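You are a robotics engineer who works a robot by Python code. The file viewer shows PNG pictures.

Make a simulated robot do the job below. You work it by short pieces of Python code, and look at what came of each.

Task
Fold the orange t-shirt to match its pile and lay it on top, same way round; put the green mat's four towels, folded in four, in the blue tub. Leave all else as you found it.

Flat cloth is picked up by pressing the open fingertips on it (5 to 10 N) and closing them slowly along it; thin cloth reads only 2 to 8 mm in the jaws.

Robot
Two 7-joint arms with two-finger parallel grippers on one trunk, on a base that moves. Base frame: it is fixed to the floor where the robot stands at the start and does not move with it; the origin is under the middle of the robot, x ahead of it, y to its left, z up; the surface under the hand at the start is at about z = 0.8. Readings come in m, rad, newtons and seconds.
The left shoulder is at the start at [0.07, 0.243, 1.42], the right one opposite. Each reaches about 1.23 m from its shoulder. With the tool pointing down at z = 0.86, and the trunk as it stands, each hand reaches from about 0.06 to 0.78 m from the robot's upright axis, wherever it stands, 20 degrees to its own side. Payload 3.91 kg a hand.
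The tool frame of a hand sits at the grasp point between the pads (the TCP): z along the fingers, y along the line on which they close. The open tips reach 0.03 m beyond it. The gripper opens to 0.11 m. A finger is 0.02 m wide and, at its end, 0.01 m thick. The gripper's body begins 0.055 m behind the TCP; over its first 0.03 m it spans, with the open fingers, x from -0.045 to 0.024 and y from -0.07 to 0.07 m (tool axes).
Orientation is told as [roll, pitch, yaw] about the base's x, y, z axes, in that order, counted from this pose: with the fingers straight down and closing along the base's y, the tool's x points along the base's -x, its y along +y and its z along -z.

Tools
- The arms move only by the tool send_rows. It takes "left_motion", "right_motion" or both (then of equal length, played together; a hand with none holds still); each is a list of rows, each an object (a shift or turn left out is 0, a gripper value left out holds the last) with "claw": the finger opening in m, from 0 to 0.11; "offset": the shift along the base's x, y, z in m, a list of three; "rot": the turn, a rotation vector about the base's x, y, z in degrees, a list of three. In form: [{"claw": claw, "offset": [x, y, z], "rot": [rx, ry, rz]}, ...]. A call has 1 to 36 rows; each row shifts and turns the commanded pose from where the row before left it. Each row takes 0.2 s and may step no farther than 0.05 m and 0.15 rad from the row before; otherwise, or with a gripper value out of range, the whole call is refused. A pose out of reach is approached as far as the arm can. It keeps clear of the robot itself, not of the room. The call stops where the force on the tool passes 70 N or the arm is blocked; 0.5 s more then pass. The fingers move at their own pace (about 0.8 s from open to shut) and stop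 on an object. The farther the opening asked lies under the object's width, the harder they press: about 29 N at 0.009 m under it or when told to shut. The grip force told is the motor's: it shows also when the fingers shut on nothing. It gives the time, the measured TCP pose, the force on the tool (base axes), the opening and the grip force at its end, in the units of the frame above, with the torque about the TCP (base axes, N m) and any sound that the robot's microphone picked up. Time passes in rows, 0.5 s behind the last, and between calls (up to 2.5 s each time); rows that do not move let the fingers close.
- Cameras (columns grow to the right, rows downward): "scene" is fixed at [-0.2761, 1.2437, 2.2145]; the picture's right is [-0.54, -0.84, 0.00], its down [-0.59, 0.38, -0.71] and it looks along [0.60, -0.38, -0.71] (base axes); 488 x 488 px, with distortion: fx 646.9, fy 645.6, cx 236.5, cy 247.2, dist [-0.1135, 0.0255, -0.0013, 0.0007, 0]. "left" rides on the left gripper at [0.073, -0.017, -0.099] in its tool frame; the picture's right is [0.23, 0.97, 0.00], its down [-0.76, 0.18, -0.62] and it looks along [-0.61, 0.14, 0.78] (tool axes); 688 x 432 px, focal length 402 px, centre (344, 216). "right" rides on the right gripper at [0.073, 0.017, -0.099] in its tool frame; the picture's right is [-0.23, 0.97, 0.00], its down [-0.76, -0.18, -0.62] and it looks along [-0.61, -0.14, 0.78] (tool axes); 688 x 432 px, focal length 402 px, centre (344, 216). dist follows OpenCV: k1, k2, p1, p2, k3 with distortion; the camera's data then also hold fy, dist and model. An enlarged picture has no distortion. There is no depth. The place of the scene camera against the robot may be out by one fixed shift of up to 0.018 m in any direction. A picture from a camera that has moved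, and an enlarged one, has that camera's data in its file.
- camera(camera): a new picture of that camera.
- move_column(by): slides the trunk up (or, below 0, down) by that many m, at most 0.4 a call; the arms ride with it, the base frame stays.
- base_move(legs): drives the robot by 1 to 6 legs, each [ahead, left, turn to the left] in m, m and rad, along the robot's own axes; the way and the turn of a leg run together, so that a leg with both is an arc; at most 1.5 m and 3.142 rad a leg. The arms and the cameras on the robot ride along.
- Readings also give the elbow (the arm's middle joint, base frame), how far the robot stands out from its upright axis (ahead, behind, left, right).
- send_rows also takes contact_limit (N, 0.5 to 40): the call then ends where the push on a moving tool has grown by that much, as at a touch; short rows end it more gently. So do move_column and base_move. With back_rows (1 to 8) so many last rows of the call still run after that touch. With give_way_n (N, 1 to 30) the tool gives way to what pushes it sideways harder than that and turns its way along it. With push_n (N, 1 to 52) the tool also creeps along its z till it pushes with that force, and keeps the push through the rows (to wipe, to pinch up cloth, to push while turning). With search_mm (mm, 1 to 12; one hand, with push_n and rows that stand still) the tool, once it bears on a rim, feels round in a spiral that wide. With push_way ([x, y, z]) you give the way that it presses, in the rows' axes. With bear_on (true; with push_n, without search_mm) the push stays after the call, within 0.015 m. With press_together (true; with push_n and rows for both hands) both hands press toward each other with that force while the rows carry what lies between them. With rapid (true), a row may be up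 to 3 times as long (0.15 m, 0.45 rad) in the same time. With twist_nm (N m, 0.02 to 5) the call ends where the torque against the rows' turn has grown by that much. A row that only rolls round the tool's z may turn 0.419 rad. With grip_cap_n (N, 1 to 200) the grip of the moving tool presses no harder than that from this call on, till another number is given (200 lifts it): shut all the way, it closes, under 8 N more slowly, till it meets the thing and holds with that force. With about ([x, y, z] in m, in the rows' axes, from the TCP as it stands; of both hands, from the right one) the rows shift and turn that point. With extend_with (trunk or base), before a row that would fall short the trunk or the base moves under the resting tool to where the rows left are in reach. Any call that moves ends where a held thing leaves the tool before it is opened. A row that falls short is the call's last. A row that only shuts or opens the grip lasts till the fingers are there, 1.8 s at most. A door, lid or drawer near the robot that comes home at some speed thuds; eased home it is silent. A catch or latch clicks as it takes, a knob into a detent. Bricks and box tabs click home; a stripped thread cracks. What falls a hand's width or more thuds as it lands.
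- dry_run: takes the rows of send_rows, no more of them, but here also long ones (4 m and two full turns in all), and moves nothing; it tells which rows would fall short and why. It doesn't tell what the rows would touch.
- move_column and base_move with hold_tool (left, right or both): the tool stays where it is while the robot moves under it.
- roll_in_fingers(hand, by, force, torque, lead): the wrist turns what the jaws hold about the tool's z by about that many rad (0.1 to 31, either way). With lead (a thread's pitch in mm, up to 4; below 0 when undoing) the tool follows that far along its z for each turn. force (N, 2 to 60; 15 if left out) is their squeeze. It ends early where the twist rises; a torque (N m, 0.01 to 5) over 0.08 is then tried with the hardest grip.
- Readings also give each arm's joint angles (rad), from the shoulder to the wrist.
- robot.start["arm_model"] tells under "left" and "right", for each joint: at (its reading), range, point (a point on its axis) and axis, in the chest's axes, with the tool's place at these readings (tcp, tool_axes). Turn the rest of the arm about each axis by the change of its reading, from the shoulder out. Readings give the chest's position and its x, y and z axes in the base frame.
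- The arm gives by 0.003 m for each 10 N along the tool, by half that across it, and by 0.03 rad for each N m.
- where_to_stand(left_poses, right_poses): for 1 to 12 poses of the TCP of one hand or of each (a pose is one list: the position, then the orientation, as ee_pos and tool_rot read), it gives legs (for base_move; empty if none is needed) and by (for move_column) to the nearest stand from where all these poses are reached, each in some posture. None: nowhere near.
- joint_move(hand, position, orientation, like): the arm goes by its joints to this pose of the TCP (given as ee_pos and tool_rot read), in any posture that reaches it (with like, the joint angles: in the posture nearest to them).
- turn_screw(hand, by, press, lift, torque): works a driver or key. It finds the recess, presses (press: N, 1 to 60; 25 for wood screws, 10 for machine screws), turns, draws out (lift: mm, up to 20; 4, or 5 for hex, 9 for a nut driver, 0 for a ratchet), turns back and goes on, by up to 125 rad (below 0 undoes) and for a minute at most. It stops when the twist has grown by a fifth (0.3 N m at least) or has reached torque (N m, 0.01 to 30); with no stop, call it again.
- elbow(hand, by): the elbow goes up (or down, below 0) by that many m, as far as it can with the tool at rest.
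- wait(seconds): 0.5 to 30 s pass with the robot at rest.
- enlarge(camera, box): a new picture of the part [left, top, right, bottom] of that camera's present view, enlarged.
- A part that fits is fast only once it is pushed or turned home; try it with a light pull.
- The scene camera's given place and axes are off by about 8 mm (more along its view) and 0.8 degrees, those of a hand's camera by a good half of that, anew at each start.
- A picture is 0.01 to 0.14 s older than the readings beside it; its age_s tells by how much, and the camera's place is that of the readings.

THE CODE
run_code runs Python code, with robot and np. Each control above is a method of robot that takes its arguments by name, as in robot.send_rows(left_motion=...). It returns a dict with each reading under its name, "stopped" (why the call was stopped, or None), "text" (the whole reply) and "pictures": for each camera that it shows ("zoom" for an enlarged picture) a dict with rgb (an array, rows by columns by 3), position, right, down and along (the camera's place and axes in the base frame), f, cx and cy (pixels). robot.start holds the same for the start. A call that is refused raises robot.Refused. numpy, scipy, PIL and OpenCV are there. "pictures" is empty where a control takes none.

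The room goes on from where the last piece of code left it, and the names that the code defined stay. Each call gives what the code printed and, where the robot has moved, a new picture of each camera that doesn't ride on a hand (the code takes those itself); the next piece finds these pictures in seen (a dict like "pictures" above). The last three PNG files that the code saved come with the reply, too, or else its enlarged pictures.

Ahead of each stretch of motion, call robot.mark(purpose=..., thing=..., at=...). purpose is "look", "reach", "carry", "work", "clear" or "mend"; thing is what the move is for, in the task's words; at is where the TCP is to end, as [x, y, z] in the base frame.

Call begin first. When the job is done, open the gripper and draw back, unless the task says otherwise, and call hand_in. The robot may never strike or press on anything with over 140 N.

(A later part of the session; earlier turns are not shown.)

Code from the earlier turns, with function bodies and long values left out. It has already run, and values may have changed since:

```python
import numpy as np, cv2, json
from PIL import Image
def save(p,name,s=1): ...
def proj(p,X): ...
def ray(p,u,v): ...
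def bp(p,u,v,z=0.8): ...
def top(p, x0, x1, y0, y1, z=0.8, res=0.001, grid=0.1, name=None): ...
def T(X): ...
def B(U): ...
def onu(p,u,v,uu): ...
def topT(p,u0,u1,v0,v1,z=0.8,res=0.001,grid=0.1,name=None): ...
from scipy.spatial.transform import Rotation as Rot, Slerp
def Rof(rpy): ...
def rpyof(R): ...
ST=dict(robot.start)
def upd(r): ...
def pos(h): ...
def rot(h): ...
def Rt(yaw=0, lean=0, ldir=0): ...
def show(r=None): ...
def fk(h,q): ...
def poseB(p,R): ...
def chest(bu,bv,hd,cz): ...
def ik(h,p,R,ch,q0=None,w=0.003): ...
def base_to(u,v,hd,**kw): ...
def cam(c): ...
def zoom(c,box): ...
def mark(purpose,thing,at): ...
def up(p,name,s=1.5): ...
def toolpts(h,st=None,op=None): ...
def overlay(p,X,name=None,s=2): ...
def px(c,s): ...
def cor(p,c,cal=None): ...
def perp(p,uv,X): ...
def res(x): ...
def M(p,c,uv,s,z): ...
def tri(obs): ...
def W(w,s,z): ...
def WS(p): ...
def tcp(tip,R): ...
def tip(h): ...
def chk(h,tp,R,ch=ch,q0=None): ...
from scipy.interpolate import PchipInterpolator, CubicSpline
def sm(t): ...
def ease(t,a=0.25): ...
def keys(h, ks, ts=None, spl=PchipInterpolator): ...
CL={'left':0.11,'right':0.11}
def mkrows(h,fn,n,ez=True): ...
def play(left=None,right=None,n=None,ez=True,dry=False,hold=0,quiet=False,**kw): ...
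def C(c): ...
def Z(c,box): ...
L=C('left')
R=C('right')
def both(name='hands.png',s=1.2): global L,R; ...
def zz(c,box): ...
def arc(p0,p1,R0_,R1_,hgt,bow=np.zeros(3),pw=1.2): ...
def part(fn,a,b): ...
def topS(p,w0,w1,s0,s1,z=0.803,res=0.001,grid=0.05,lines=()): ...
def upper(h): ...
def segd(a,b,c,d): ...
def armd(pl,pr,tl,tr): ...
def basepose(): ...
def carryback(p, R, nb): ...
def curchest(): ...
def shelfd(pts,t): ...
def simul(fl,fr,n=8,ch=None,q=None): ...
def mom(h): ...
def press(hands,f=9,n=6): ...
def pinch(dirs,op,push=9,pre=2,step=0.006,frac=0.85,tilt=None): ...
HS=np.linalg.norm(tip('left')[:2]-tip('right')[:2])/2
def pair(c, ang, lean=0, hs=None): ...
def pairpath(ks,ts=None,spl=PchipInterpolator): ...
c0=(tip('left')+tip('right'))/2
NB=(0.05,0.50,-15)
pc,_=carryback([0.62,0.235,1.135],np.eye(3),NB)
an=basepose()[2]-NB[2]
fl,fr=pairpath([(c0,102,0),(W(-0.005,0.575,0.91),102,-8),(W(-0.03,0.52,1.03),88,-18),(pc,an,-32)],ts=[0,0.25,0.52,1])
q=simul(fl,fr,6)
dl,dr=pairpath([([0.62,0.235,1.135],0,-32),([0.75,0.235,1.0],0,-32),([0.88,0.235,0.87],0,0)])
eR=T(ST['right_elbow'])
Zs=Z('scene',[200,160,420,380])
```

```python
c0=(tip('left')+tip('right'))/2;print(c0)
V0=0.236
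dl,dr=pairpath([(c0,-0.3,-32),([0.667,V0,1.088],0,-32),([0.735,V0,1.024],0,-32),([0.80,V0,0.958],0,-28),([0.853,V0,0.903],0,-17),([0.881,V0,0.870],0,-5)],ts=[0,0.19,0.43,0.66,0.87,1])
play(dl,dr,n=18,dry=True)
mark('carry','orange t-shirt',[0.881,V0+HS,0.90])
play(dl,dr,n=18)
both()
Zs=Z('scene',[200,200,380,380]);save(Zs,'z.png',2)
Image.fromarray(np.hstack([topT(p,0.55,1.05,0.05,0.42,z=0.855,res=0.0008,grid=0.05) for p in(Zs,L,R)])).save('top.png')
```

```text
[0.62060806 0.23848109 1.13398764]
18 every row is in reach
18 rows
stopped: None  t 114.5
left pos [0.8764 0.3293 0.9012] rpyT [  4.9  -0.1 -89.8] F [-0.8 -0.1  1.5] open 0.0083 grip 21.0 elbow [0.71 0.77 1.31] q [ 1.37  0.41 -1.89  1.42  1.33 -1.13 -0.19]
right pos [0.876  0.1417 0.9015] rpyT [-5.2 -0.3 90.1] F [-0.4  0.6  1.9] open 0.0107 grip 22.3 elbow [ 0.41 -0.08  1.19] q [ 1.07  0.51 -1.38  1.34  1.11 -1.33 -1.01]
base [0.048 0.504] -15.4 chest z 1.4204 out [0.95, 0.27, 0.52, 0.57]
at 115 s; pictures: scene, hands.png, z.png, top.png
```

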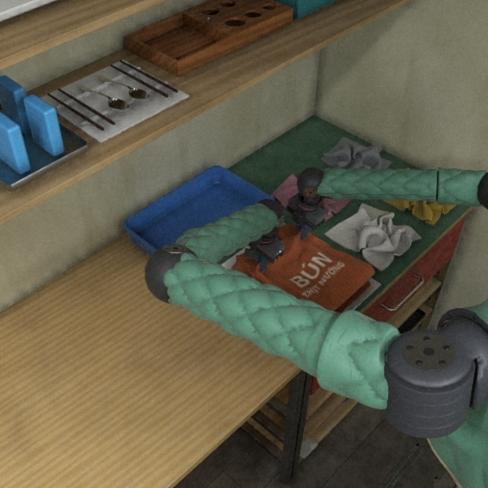

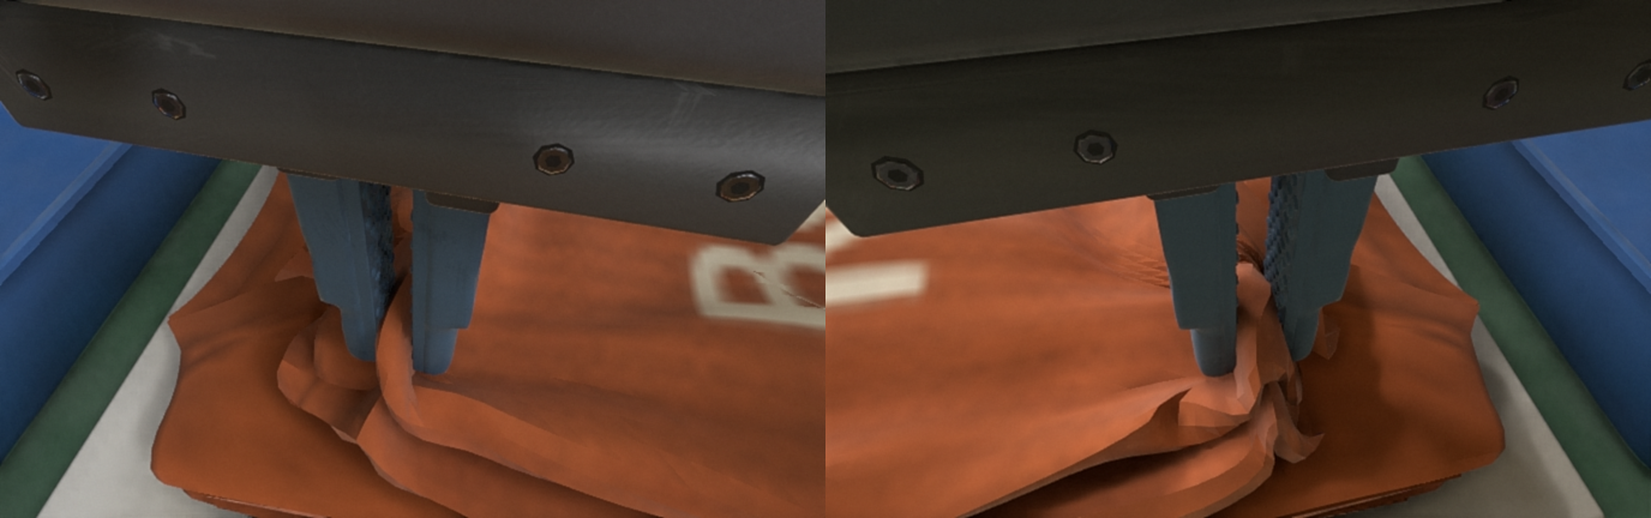

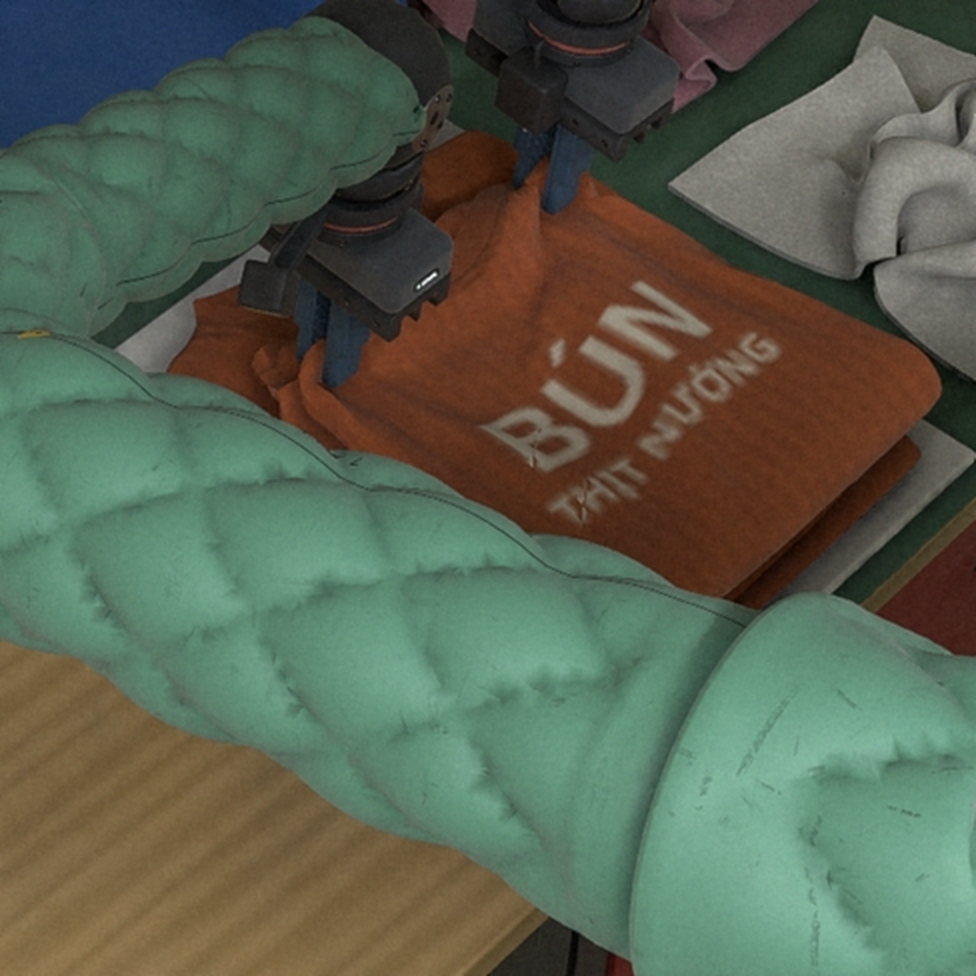

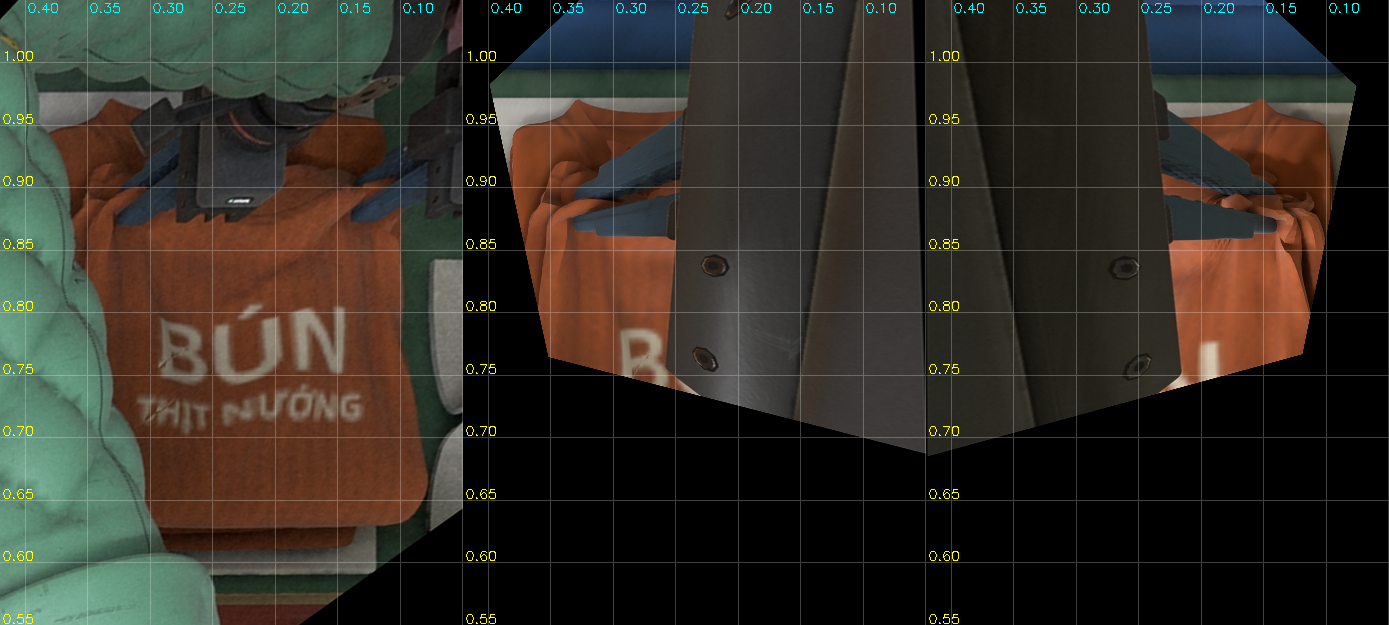

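```python
Image.fromarray(np.hstack([zz('left',[300,10,560,270]),zz('right',[120,10,380,270])])).resize((1651,518),Image.LANCZOS).save('z.png')
save(Z('scene',[235,215,320,300]),'z2.png',2)
```

```text
at 119 s; pictures: z.png, z2.png
```

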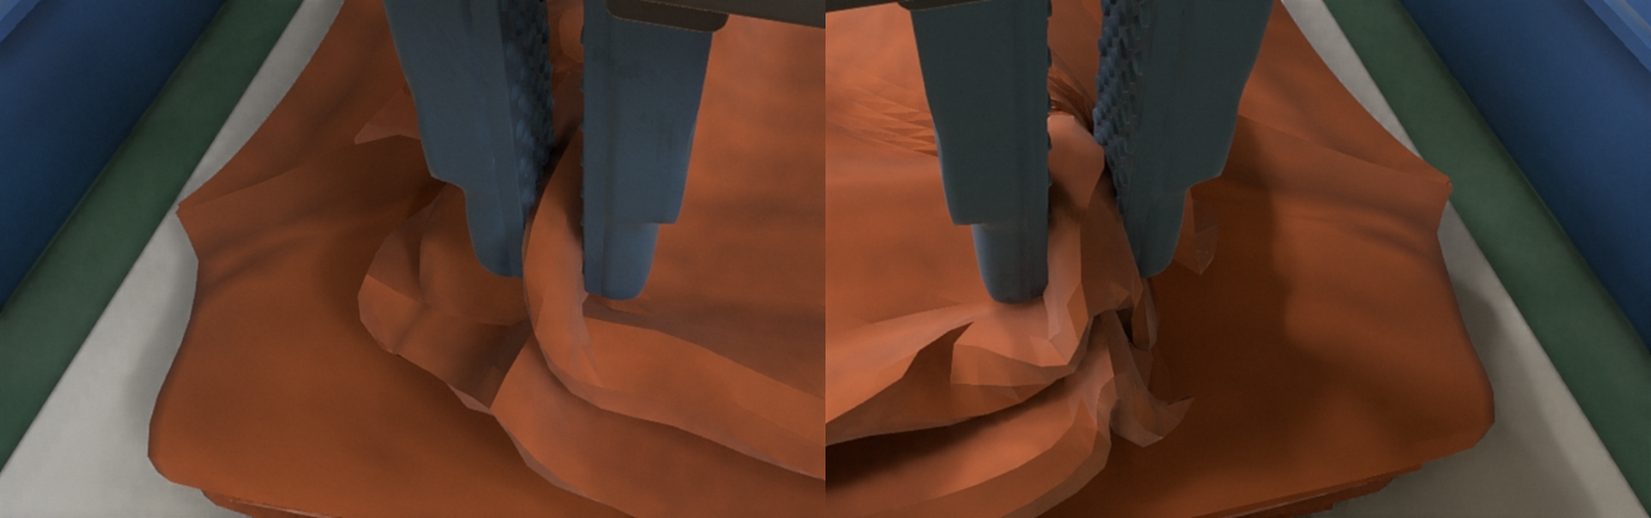

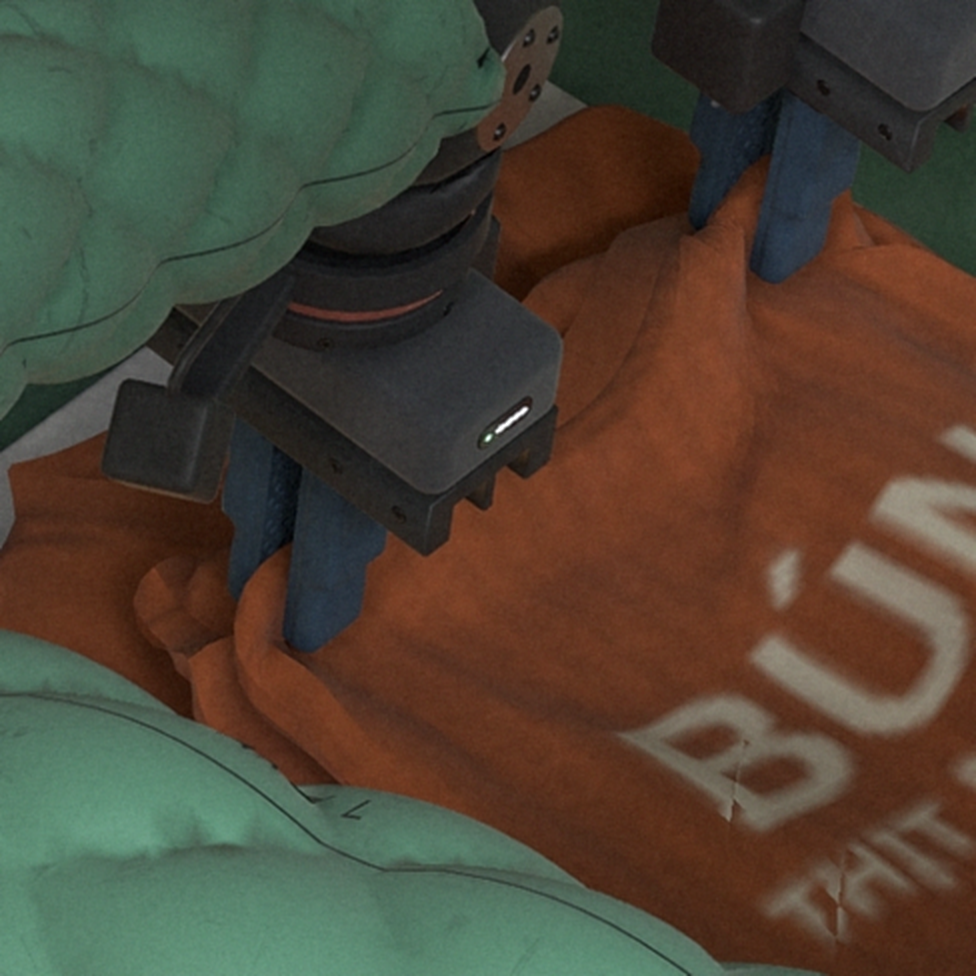

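```python
mark('clear','orange t-shirt',[0.915,V0+HS,0.885])
dl,dr=pairpath([((tip('left')+tip('right'))/2,0,-5),([0.881,V0,0.861],0,0)])
play(dl,dr,n=2,quiet=True)
rows=[dict(offset=[0,0,0])]*3+[dict(claw=float(c),offset=[float(a) for a in B([0.0048,0,0])]) for c in np.linspace(0.02,0.085,8)]
r=robot.send_rows(left_motion=rows,right_motion=rows,push_n=3);CL['left']=CL['right']=0.085;show(r)
both()
Zs=Z('scene',[200,200,380,380]);save(Zs,'z.png',2)
```

```text
stopped: None  t 122.4
left pos [0.919  0.3299 0.8928] rpyT [  0.    0.1 -90.1] F [-1.  -0.1  0.9] open 0.0853 grip 0.1 elbow [0.7  0.75 1.29] q [ 1.33  0.37 -1.83  1.25  1.45 -1.17 -0.37]
right pos [0.9194 0.1425 0.8899] rpyT [ 0.5  0.2 89.8] F [-1.3 -0.1  1.1] open 0.0853 grip 0.6 elbow [ 0.45 -0.03  1.19] q [ 1.1   0.39 -1.37  1.11  1.17 -1.39 -1.12]
base [0.048 0.504] -15.4 chest z 1.4203 out [1.0, 0.27, 0.5, 0.51]
at 123 s; pictures: scene, hands.png, z.png
```

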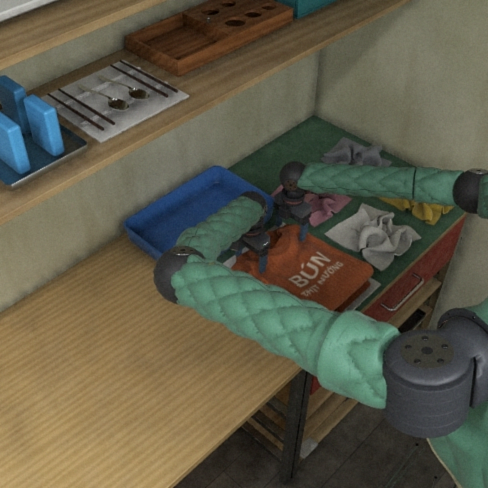

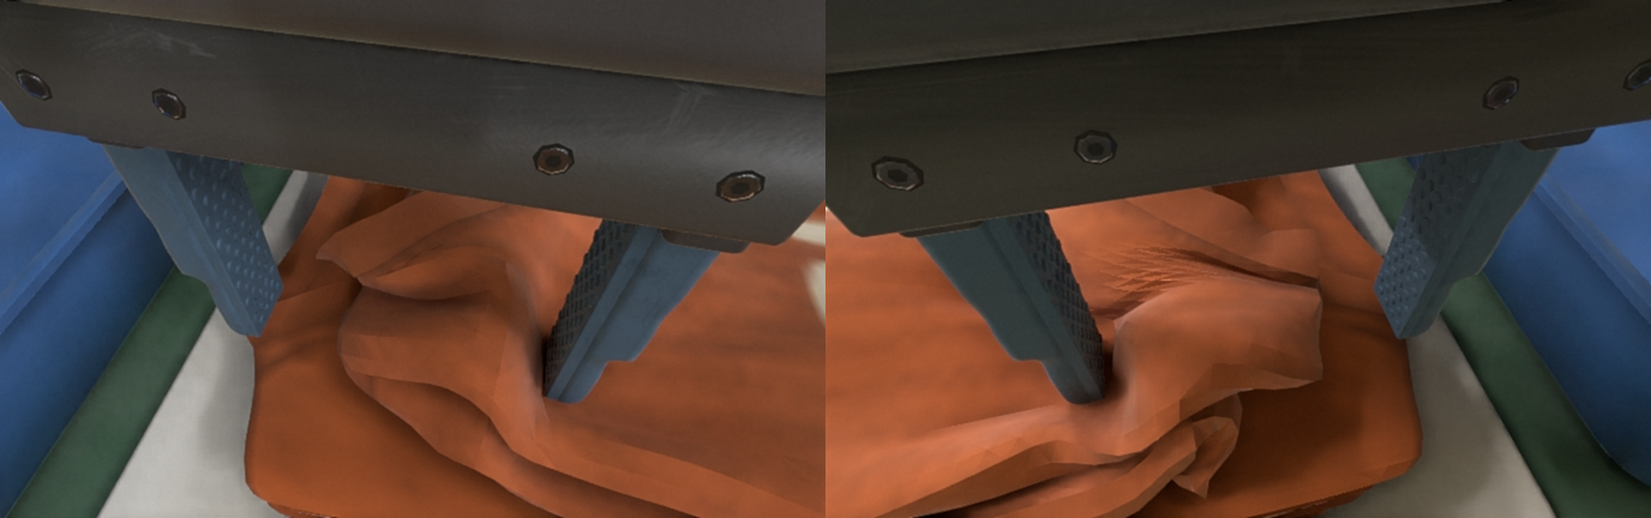

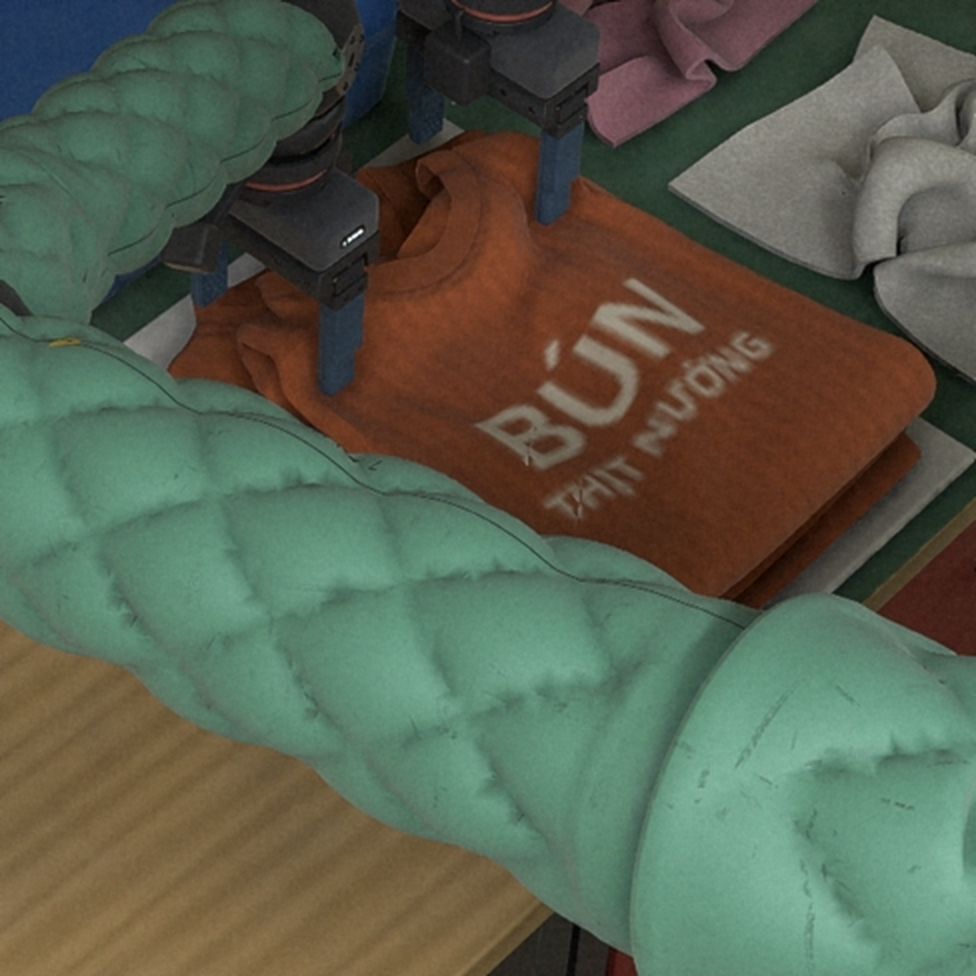

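```python
mark('clear','orange t-shirt',[0.93,0.375,0.93])
play(keys('left',[([0.92,0.335,0.89],None),([0.93,0.375,0.90],None)],ts=[0.5,1]),keys('right',[([0.92,0.137,0.89],None),([0.93,0.095,0.90],None)],ts=[0.5,1]),n=4)
both()
Image.fromarray(np.hstack([zz('left',[150,20,510,246]),zz('right',[170,20,530,246])])).resize((1651,518),Image.LANCZOS).save('z.png')
Zs=Z('scene',[220,205,340,325]);save(Zs,'z2.png',2)
```

```text
4 rows
stopped: None  t 125.3
left pos [0.9306 0.3732 0.9302] rpyT [  0.    0.1 -90. ] F [-0.1  0.2  0.3] open 0.0852 grip 0.1 elbow [0.71 0.79 1.32] q [ 1.38  0.46 -1.82  1.33  1.46 -1.2  -0.39]
right pos [0.9298 0.0935 0.9296] rpyT [ 0.3  0.2 89.8] F [ 0.1 -0.1 -0.2] open 0.0853 grip 0.0 elbow [ 0.45 -0.06  1.22] q [ 1.13  0.43 -1.34  1.1   1.19 -1.43 -1.18]
base [0.048 0.504] -15.4 chest z 1.4205 out [1.02, 0.27, 0.54, 0.53]
at 125 s; pictures: scene, hands.png, z.png, z2.png
```

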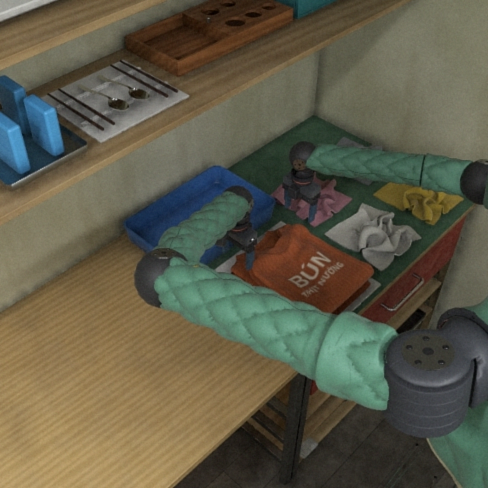

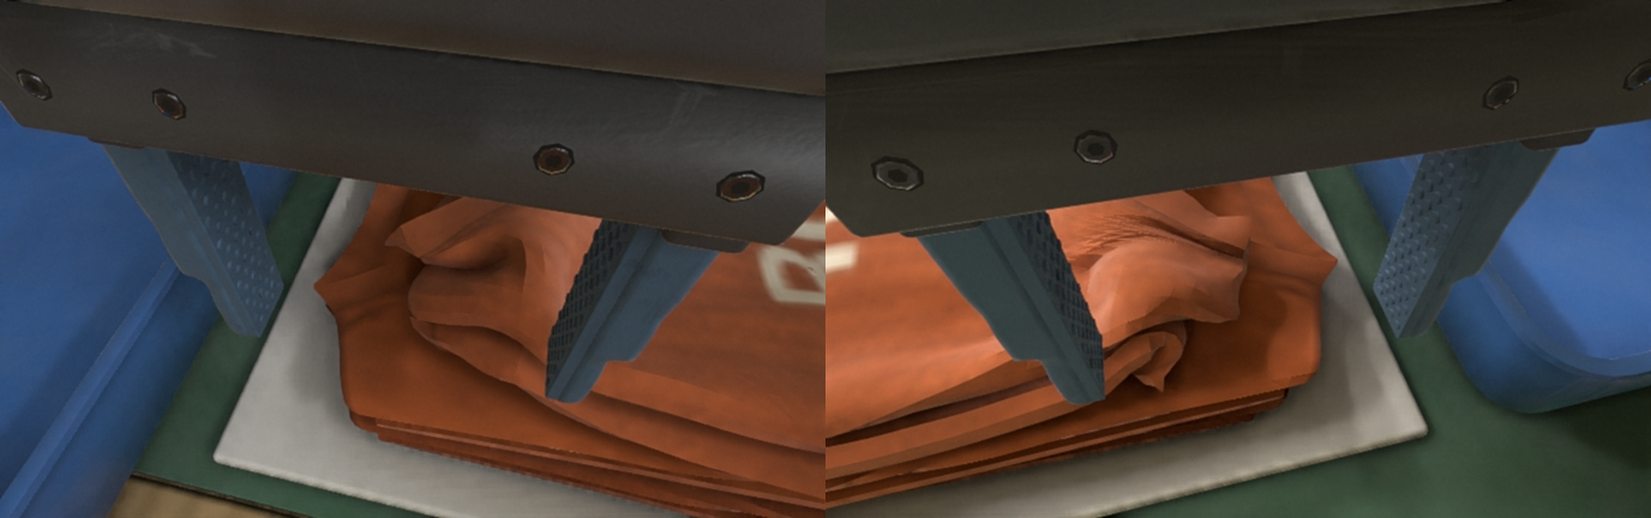

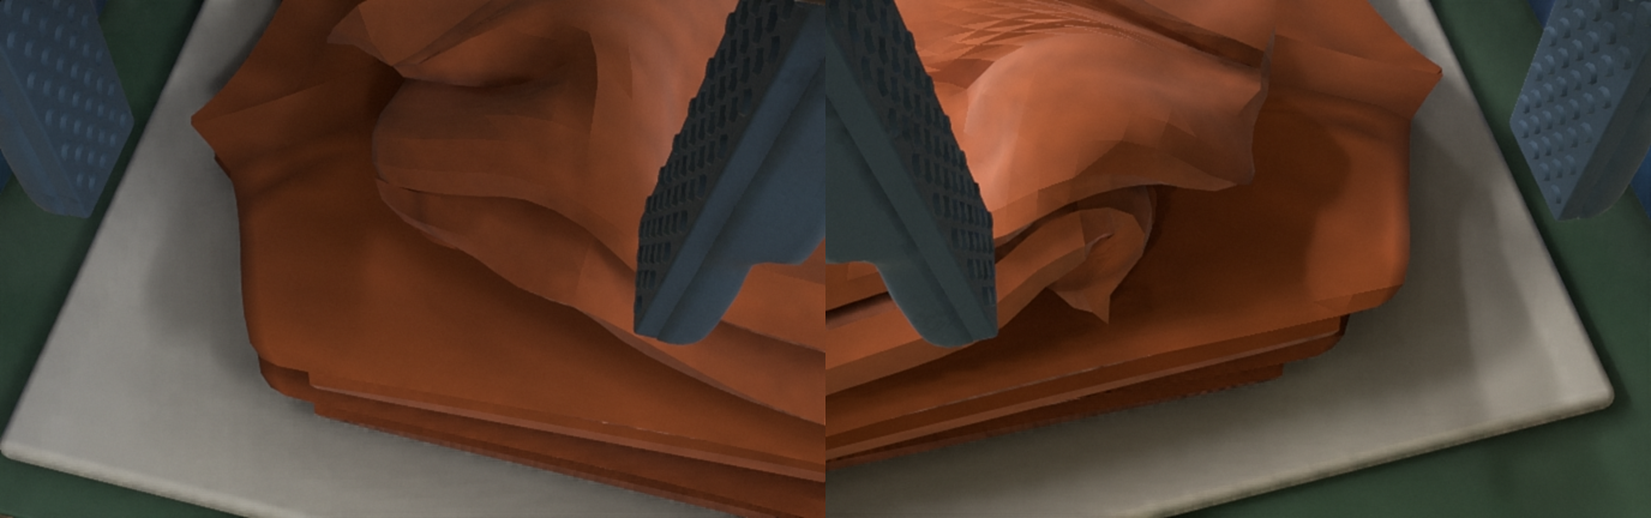

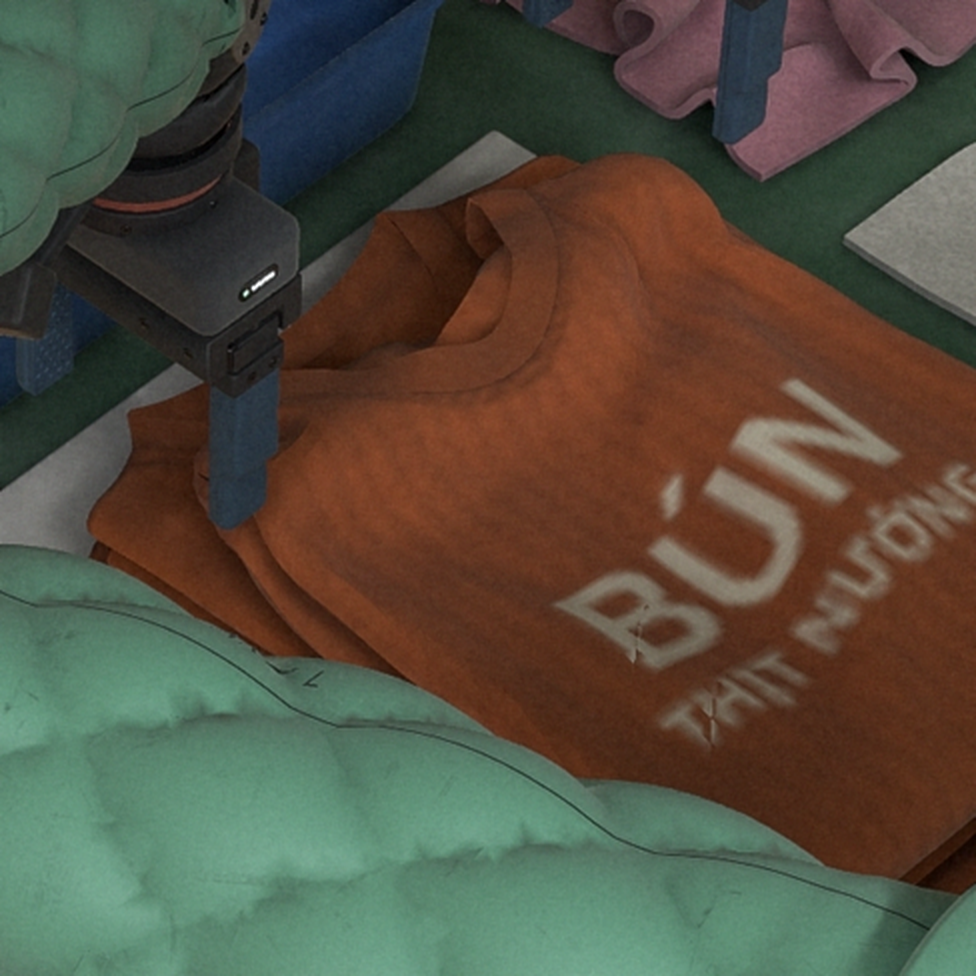

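```python
def hp(c,s=1.2,right=False):
    # pixel in the 180-degree-turned side-by-side picture -> pixel of the hand camera
    x,y=c;x=x/s-(688 if right else 0);y=y/s
    return np.array([687.5-x,431.5-y])
for nm,c,zz_ in[('R hem corner',(1163,391),0.843),('R loop front',(1186,345),0.858),('R lower edge',(1100,385),0.85),('R lower edge2',(950,452),0.845),('R pile edge',(1160,425),0.84),('R shoulder',(1240,320),0.87)]:
    print(nm,T(bp(R,*hp(c,right=True),zz_)).round(3))
for nm,c,zz_ in[('L loop',(411,320),0.858),('L lower edge',(470,365),0.85),('L lower edge2',(540,398),0.848),('L lower edge3',(660,447),0.845),('L pile edge',(540,441),0.84),('L collar tip',(386,244),0.86)]:
    print(nm,T(bp(L,*hp(c),zz_)).round(3))
print('R collar tip',tri([(Zs,px((468,198),2)),(R,hp((1247,217),right=True))]),'B',tri([(Zs,px((556,604),2)),(L,hp((757,252)))]))
def lowf(P_,R_,o):
    y=R_[:,1];y=y if y[2]>0 else -y
    return np.array(P_)+y*(o/2+0.009)
RLs,RRs=Rt(25,68,115),Rt(-25,68,-115)
def sidepath(h,R_,pts,o=0.10):
    f=PchipInterpolator(np.linspace(0,1,len(pts)),np.array([lowf(p,R_,o) for p in pts]));return lambda t:(f(t),R_,o)
fl=sidepath('left',RLs,[(0.85,0.39,0.845),(0.87,0.31,0.845),(0.99,0.31,0.85)]);fr=sidepath('right',RRs,[(0.85,0.08,0.845),(0.87,0.16,0.845),(0.99,0.16,0.85)])
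simul(fl,fr,2);simul(fl,fr,2,ch=chest(0.15,0.45,-15,1.42));
```

```text
R hem corner [0.898 0.109 0.843]
R loop front [0.91  0.119 0.858]
R lower edge [0.875 0.114 0.85 ]
R lower edge2 [0.819 0.102 0.845]
R pile edge [0.895 0.097 0.84 ]
R shoulder [0.932 0.119 0.87 ]
L loop [0.936 0.342 0.858]
L lower edge [0.909 0.353 0.85 ]
L lower edge2 [0.88  0.36  0.848]
L lower edge3 [0.834 0.367 0.845]
L pile edge [0.877 0.373 0.84 ]
L collar tip [0.956 0.306 0.86 ]
R collar tip [0.9476 0.1704 0.8702] B [0.7953 0.289  0.8638]
0.00 l e0.000 q[ 0.4  0.6 -0.8  1.7  1.2 -0.4  1.1] elb[0.46 0.94 1.02] shelf0.46 rwall0.88 r e0.000 q[ 0.7  0.6 -0.9  1.2  2.1 -1.   0.1] elb[ 0.28 -0.11  1.08] shelf0.46 rwall0.37 d0.32
0.50 l e0.000 q[ 0.5  0.5 -0.8  1.6  1.1 -0.5  1.1] elb[0.48 0.87 1.  ] shelf0.45 rwall0.80 r e0.000 q[ 0.7  0.5 -0.9  1.2  2.  -0.9  0.1] elb[ 0.31 -0.09  1.07] shelf0.45 rwall0.40 d0.16
1.00 l e0.000 q[ 0.6  0.4 -0.7  1.3  1.4 -0.5  0.8] elb[0.53 0.8  1.02] shelf0.41 rwall0.80 r e0.000 q[ 0.9  0.3 -0.9  0.8  2.1 -1.1 -0. ] elb[0.43 0.   1.11] shelf0.41 rwall0.48 d0.16
0.00 l e0.000 q[ 1.   0.9 -1.7  1.9  2.4  0.2  0.3] elb[0.66 0.99 1.21] shelf0.38 rwall0.88 r e0.000 q[ 0.6  0.8 -1.   1.5  2.2 -0.8  0.1] elb[ 0.3  -0.22  1.1 ] shelf0.46 rwall0.27 d0.32
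0.50 l e0.000 q[ 1.1  0.8 -1.8  1.8  2.5  0.3  0.2] elb[0.71 0.91 1.21] shelf0.34 rwall0.80 r e0.000 q[ 0.7  0.7 -1.1  1.5  2.1 -0.7  0.2] elb[ 0.34 -0.19  1.09] shelf0.45 rwall0.30 d0.16
1.00 l e0.000 q[ 1.   0.7 -1.6  1.6  2.5  0.1  0.3] elb[0.72 0.89 1.2 ] shelf0.33 rwall0.80 r e0.000 q[ 0.8  0.5 -1.   1.2  2.1 -0.8  0.1] elb[ 0.44 -0.13  1.09] shelf0.41 rwall0.36 d0.16
at 125 s; pictures: none, as the robot has not moved
```

```python
pL=lowf((0.865,0.398,0.858),RLs,0.10);pR=lowf((0.850,0.072,0.860),RRs,0.10)
def mid(Ra,Rb,t=0.5): return Slerp([0,1],Rot.from_matrix([Ra,Rb]))(t).as_matrix()
fl=keys('left',[((tip('left')+pL)/2+[0,0.015,0.03],mid(rot('left'),RLs),0.095),(pL,RLs,0.10)],ts=[0.5,1])
fr=keys('right',[((tip('right')+pR)/2+[0,-0.01,0.03],mid(rot('right'),RRs),0.095),(pR,RRs,0.10)],ts=[0.5,1])
simul(fl,fr,4)
play(fl,fr,dry=True)
```

```text
0.00 l e0.000 q[ 1.4  0.5 -1.8  1.3  1.5 -1.2 -0.4] elb[0.71 0.78 1.31] shelf0.25 rwall0.86 r e0.000 q[ 1.1  0.4 -1.3  1.1  1.2 -1.4 -1.2] elb[ 0.46 -0.05  1.21] shelf0.27 rwall0.43 d0.28
0.25 l e0.000 q[ 1.3  0.6 -1.7  1.4  1.7 -1.1 -0.2] elb[0.69 0.86 1.29] shelf0.24 rwall0.88 r e0.000 q[ 1.1  0.4 -1.2  1.   1.4 -1.5 -0.9] elb[ 0.45 -0.06  1.2 ] shelf0.26 rwall0.43 d0.32
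0.50 l e0.000 q[ 1.2  0.7 -1.6  1.5  1.8 -0.8  0.1] elb[0.65 0.93 1.26] shelf0.28 rwall0.89 r e0.000 q[ 1.   0.5 -1.   1.   1.7 -1.5 -0.6] elb[ 0.41 -0.08  1.17] shelf0.29 rwall0.41 d0.34
0.75 l e0.000 q[ 1.1  0.8 -1.5  1.6  1.9 -0.4  0.4] elb[0.62 0.97 1.22] shelf0.35 rwall0.90 r e0.000 q[ 0.9  0.5 -0.9  1.1  1.9 -1.4 -0.2] elb[ 0.36 -0.1   1.12] shelf0.36 rwall0.39 d0.35
1.00 l e0.000 q[ 1.1  0.8 -1.7  1.7  2.2  0.1  0.5] elb[0.62 0.97 1.22] shelf0.40 rwall0.89 r e0.000 q[ 0.7  0.6 -0.8  1.2  2.  -1.1  0.1] elb[ 0.28 -0.11  1.07] shelf0.45 rwall0.38 d0.34
21 every row is in reach
at 125 s; pictures: scene
```

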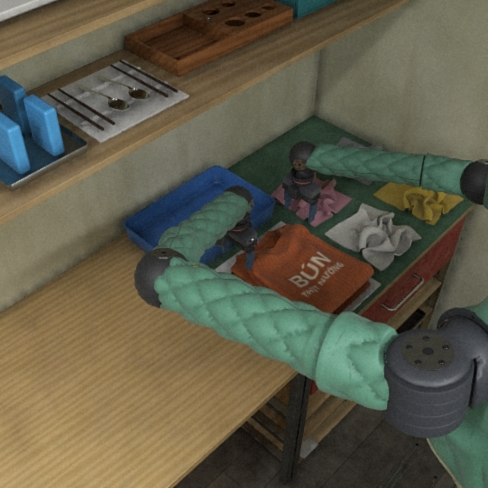

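```python
L0,R0p=L,R
mark('mend','orange t-shirt',tcp(pL,RLs))
play(fl,fr)
L=C('left');R=C('right')
Image.fromarray(np.hstack([np.rot90(L['rgb'],1),np.rot90(R['rgb'],-1)])).resize((1296,1032),Image.LANCZOS).save('hands.png')
save(Z('scene',[200,180,380,360]),'z2.png',2)
```

```text
21 rows
stopped: None  t 130.2
left pos [0.863  0.4038 0.923 ] rpyT [-67.8  -0.2  24.7] F [ 0.4 -0.5 -0.2] open 0.1001 grip 0.0 elbow [0.64 0.96 1.28] q [ 1.25  0.78 -1.96  1.68  2.01  0.25  0.86]
right pos [0.8469 0.0672 0.9257] rpyT [ 67.8   0.2 -24.6] F [0.3 0.2 0. ] open 0.1003 grip 0.1 elbow [ 0.27 -0.1   1.07] q [ 0.66  0.6  -0.75  1.23  2.02 -1.06  0.11]
base [0.048 0.504] -15.4 chest z 1.4211 out [0.92, 0.27, 0.69, 0.63]
at 130 s; pictures: scene, hands.png, z2.png
```

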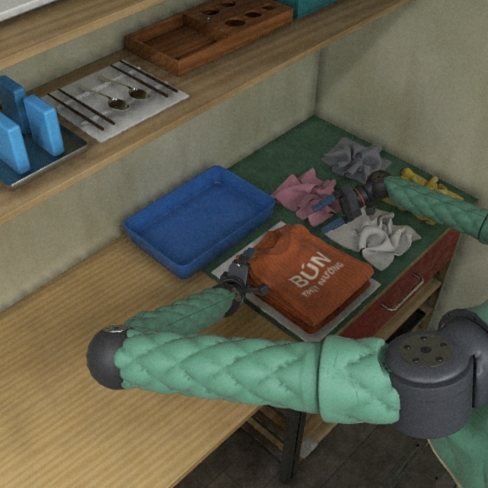

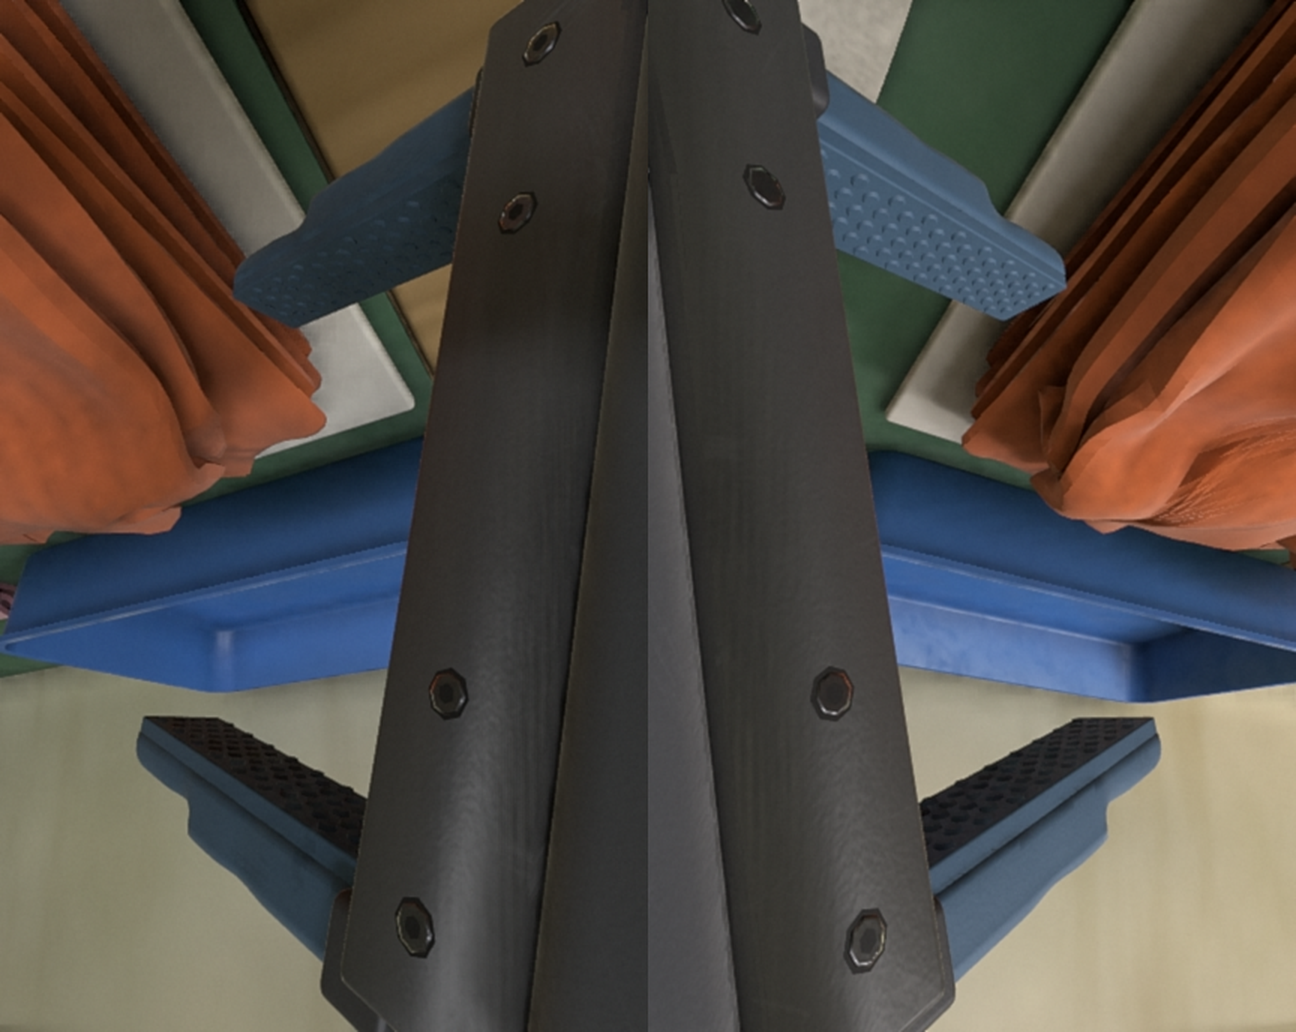

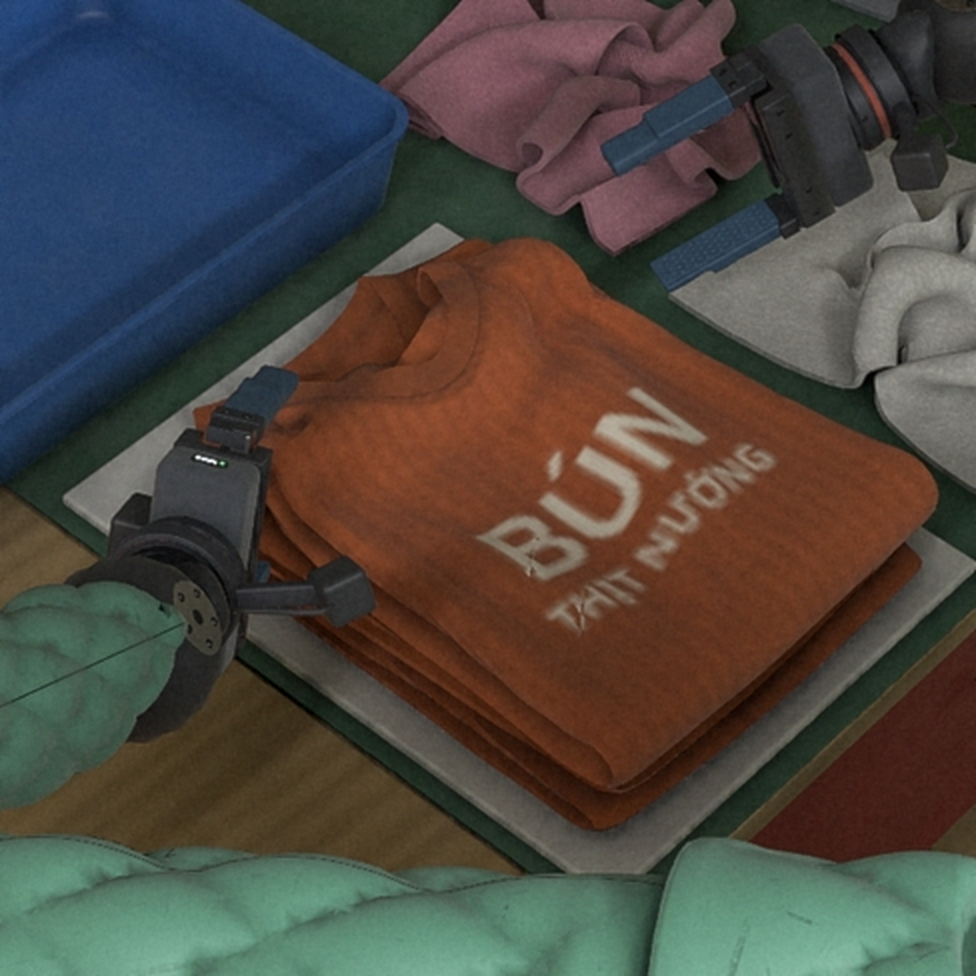

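```python
def virt(p,target,f=700,W_=760,H_=520):
    o=np.array(p['position']);al=B(target)-o;al/=np.linalg.norm(al)
    r=np.cross(al,[0,0,1.]);r/=np.linalg.norm(r);d=np.cross(al,r)
    xs,ys=np.meshgrid((np.arange(W_)-W_/2)/f,(np.arange(H_)-H_/2)/f)
    uv=proj(p,o+al+xs[...,None]*r+ys[...,None]*d).astype(np.float32)
    return dict(rgb=cv2.remap(p['rgb'],uv[...,0],uv[...,1],cv2.INTER_CUBIC),position=o,right=r,down=d,along=al,f=f,cx=W_/2,cy=H_/2,cal=True)
def zoomat(c,p,X,half=110):
    q=proj(p,B(X));h,w=p['rgb'].shape[:2];hw=half*w/h
    cx=np.clip(q[0],hw,w-hw);cy=np.clip(q[1],half,h-half)
    return Z(c,[cx-hw,cy-half,cx+hw,cy+half])
tL=[0.88,0.36,0.845];tR=[0.87,0.11,0.845]
vL=virt(zoomat('left',L,tL),tL,1000);vR=virt(zoomat('right',R,tR),tR,1000)
vL0=virt(L0,tL,1200);vR0=virt(R0p,tR,1200)
def lines(v,X,cols):
    im=v['rgb'].copy()
    for x,c in zip(X,cols):
        for u_ in np.arange(0.82,0.95,0.02):
            q=proj(v,B([u_,x[0],x[1]]));cv2.circle(im,(int(q[0]),int(q[1])),2,c,-1)
    return im
XL=[(0.373,0.84),(0.36,0.85)];XR=[(0.097,0.84),(0.11,0.85)];cols=[(255,255,0),(0,255,255)]
Image.fromarray(np.vstack([np.hstack([lines(vL,XL,cols),lines(vR,XR,cols)]),np.hstack([lines(vL0,XL,cols),lines(vR0,XR,cols)])])).save('z.png')
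print(T(L['position']),T(L0['position']),T(R['position']),T(R0p['position']))
```

```text
[0.76354302 0.45279991 0.97735229] [0.91223491 0.44359074 1.03004641] [0.74987789 0.02114012 0.98022267] [0.91051152 0.02521315 1.02653957]
at 130 s; pictures: z.png
```

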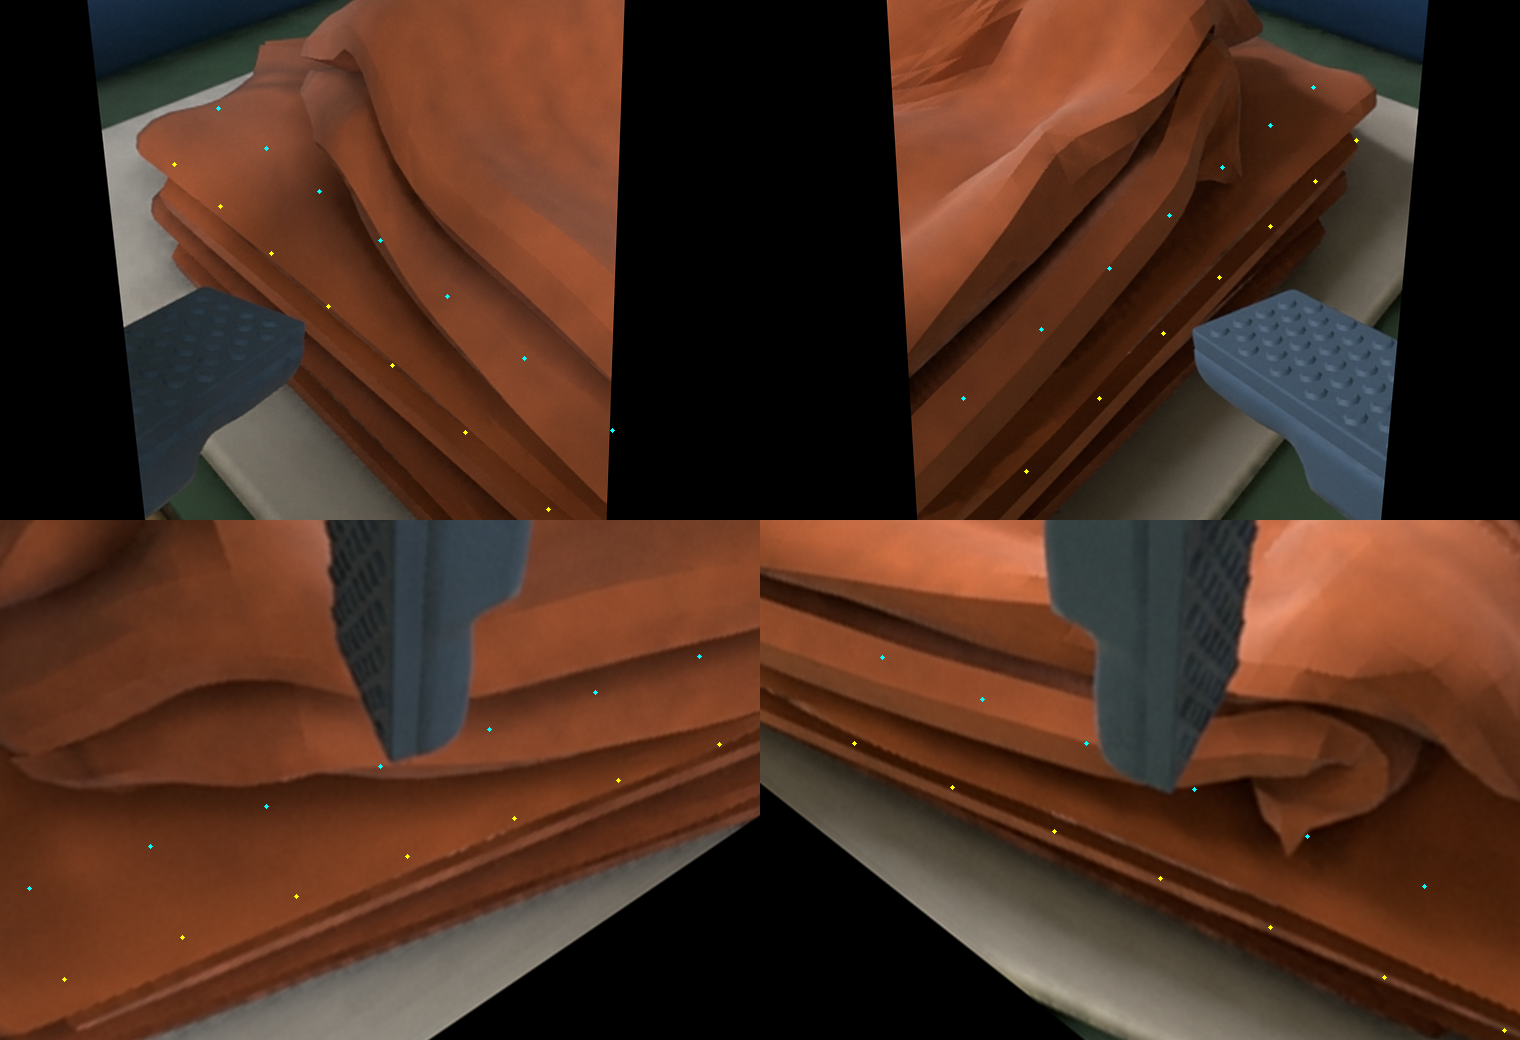

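```python
print('R corner',tri([(vR,(479,180)),(vR0,(529,335))]))
def tricurve(v1,c1,v2,c2):
    c2=np.array(c2,float);t=np.linspace(0,len(c2)-1,400);c2=np.stack([np.interp(t,np.arange(len(c2)),c2[:,i]) for i in(0,1)],1)
    for a in c1:
        d1=ray(v1,*a);best=None
        for b in c2:
            d2=ray(v2,*b);n=np.cross(d1,d2);e=abs((v2['position']-v1['position'])@n)/np.linalg.norm(n)
            if best is None or e<best[0]:best=(e,b)
        print(a,round(best[0],4),tri([(v1,a),(v2,best[1])]))
print('R lower edge');tricurve(vR,[(437,182),(420,222),(380,272),(300,352),(200,452)],vR0,[(0,165),(150,208),(300,248),(400,266),(500,258),(565,245)])
print('L lower edge');tricurve(vL,[(316,143),(350,192),(380,255),(440,325),(520,410)],vL0,[(15,240),(100,267),(200,262),(320,253),(440,258),(560,238),(750,195)])
print('L pile');tricurve(vL,[(200,205),(330,315),(450,415)],vL0,[(70,500),(300,405),(500,315),(750,215)])
print('R pile');tricurve(vR,[(560,158),(450,272),(350,368)],vR0,[(0,185),(300,295),(600,430),(750,495)])
```

```text
R corner [0.8986 0.1053 0.85  ]
R lower edge
(437, 182) 0.0 [0.8783 0.1026 0.863 ]
(420, 222) 0.0004 [0.863  0.0962 0.8667]
(380, 272) 0.0001 [0.8592 0.102  0.8542]
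(300, 352) 0.0 [0.8707 0.1346 0.8012]
(200, 452) 0.0 [0.8732 0.1839 0.7201]
L lower edge
(316, 143) 0.0 [0.8498 0.3944 0.9048]
(350, 192) 0.0 [0.9049 0.3486 0.8415]
(380, 255) 0.0 [0.8549 0.38   0.8745]
(440, 325) 0.0 [0.8834 0.3394 0.811 ]
(520, 410) 0.0001 [0.943  0.2331 0.645 ]
L pile
(200, 205) 0.0 [0.9113 0.3819 0.8503]
(330, 315) 0.0 [0.8723 0.3779 0.8466]
(450, 415) 0.0 [0.8402 0.3768 0.8474]
R pile
(560, 158) 0.0 [0.9222 0.0977 0.8449]
(450, 272) 0.0 [0.883  0.1012 0.8369]
(350, 368) 0.0 [0.8438 0.0974 0.8445]
at 130 s; pictures: none, as the robot has not moved
```

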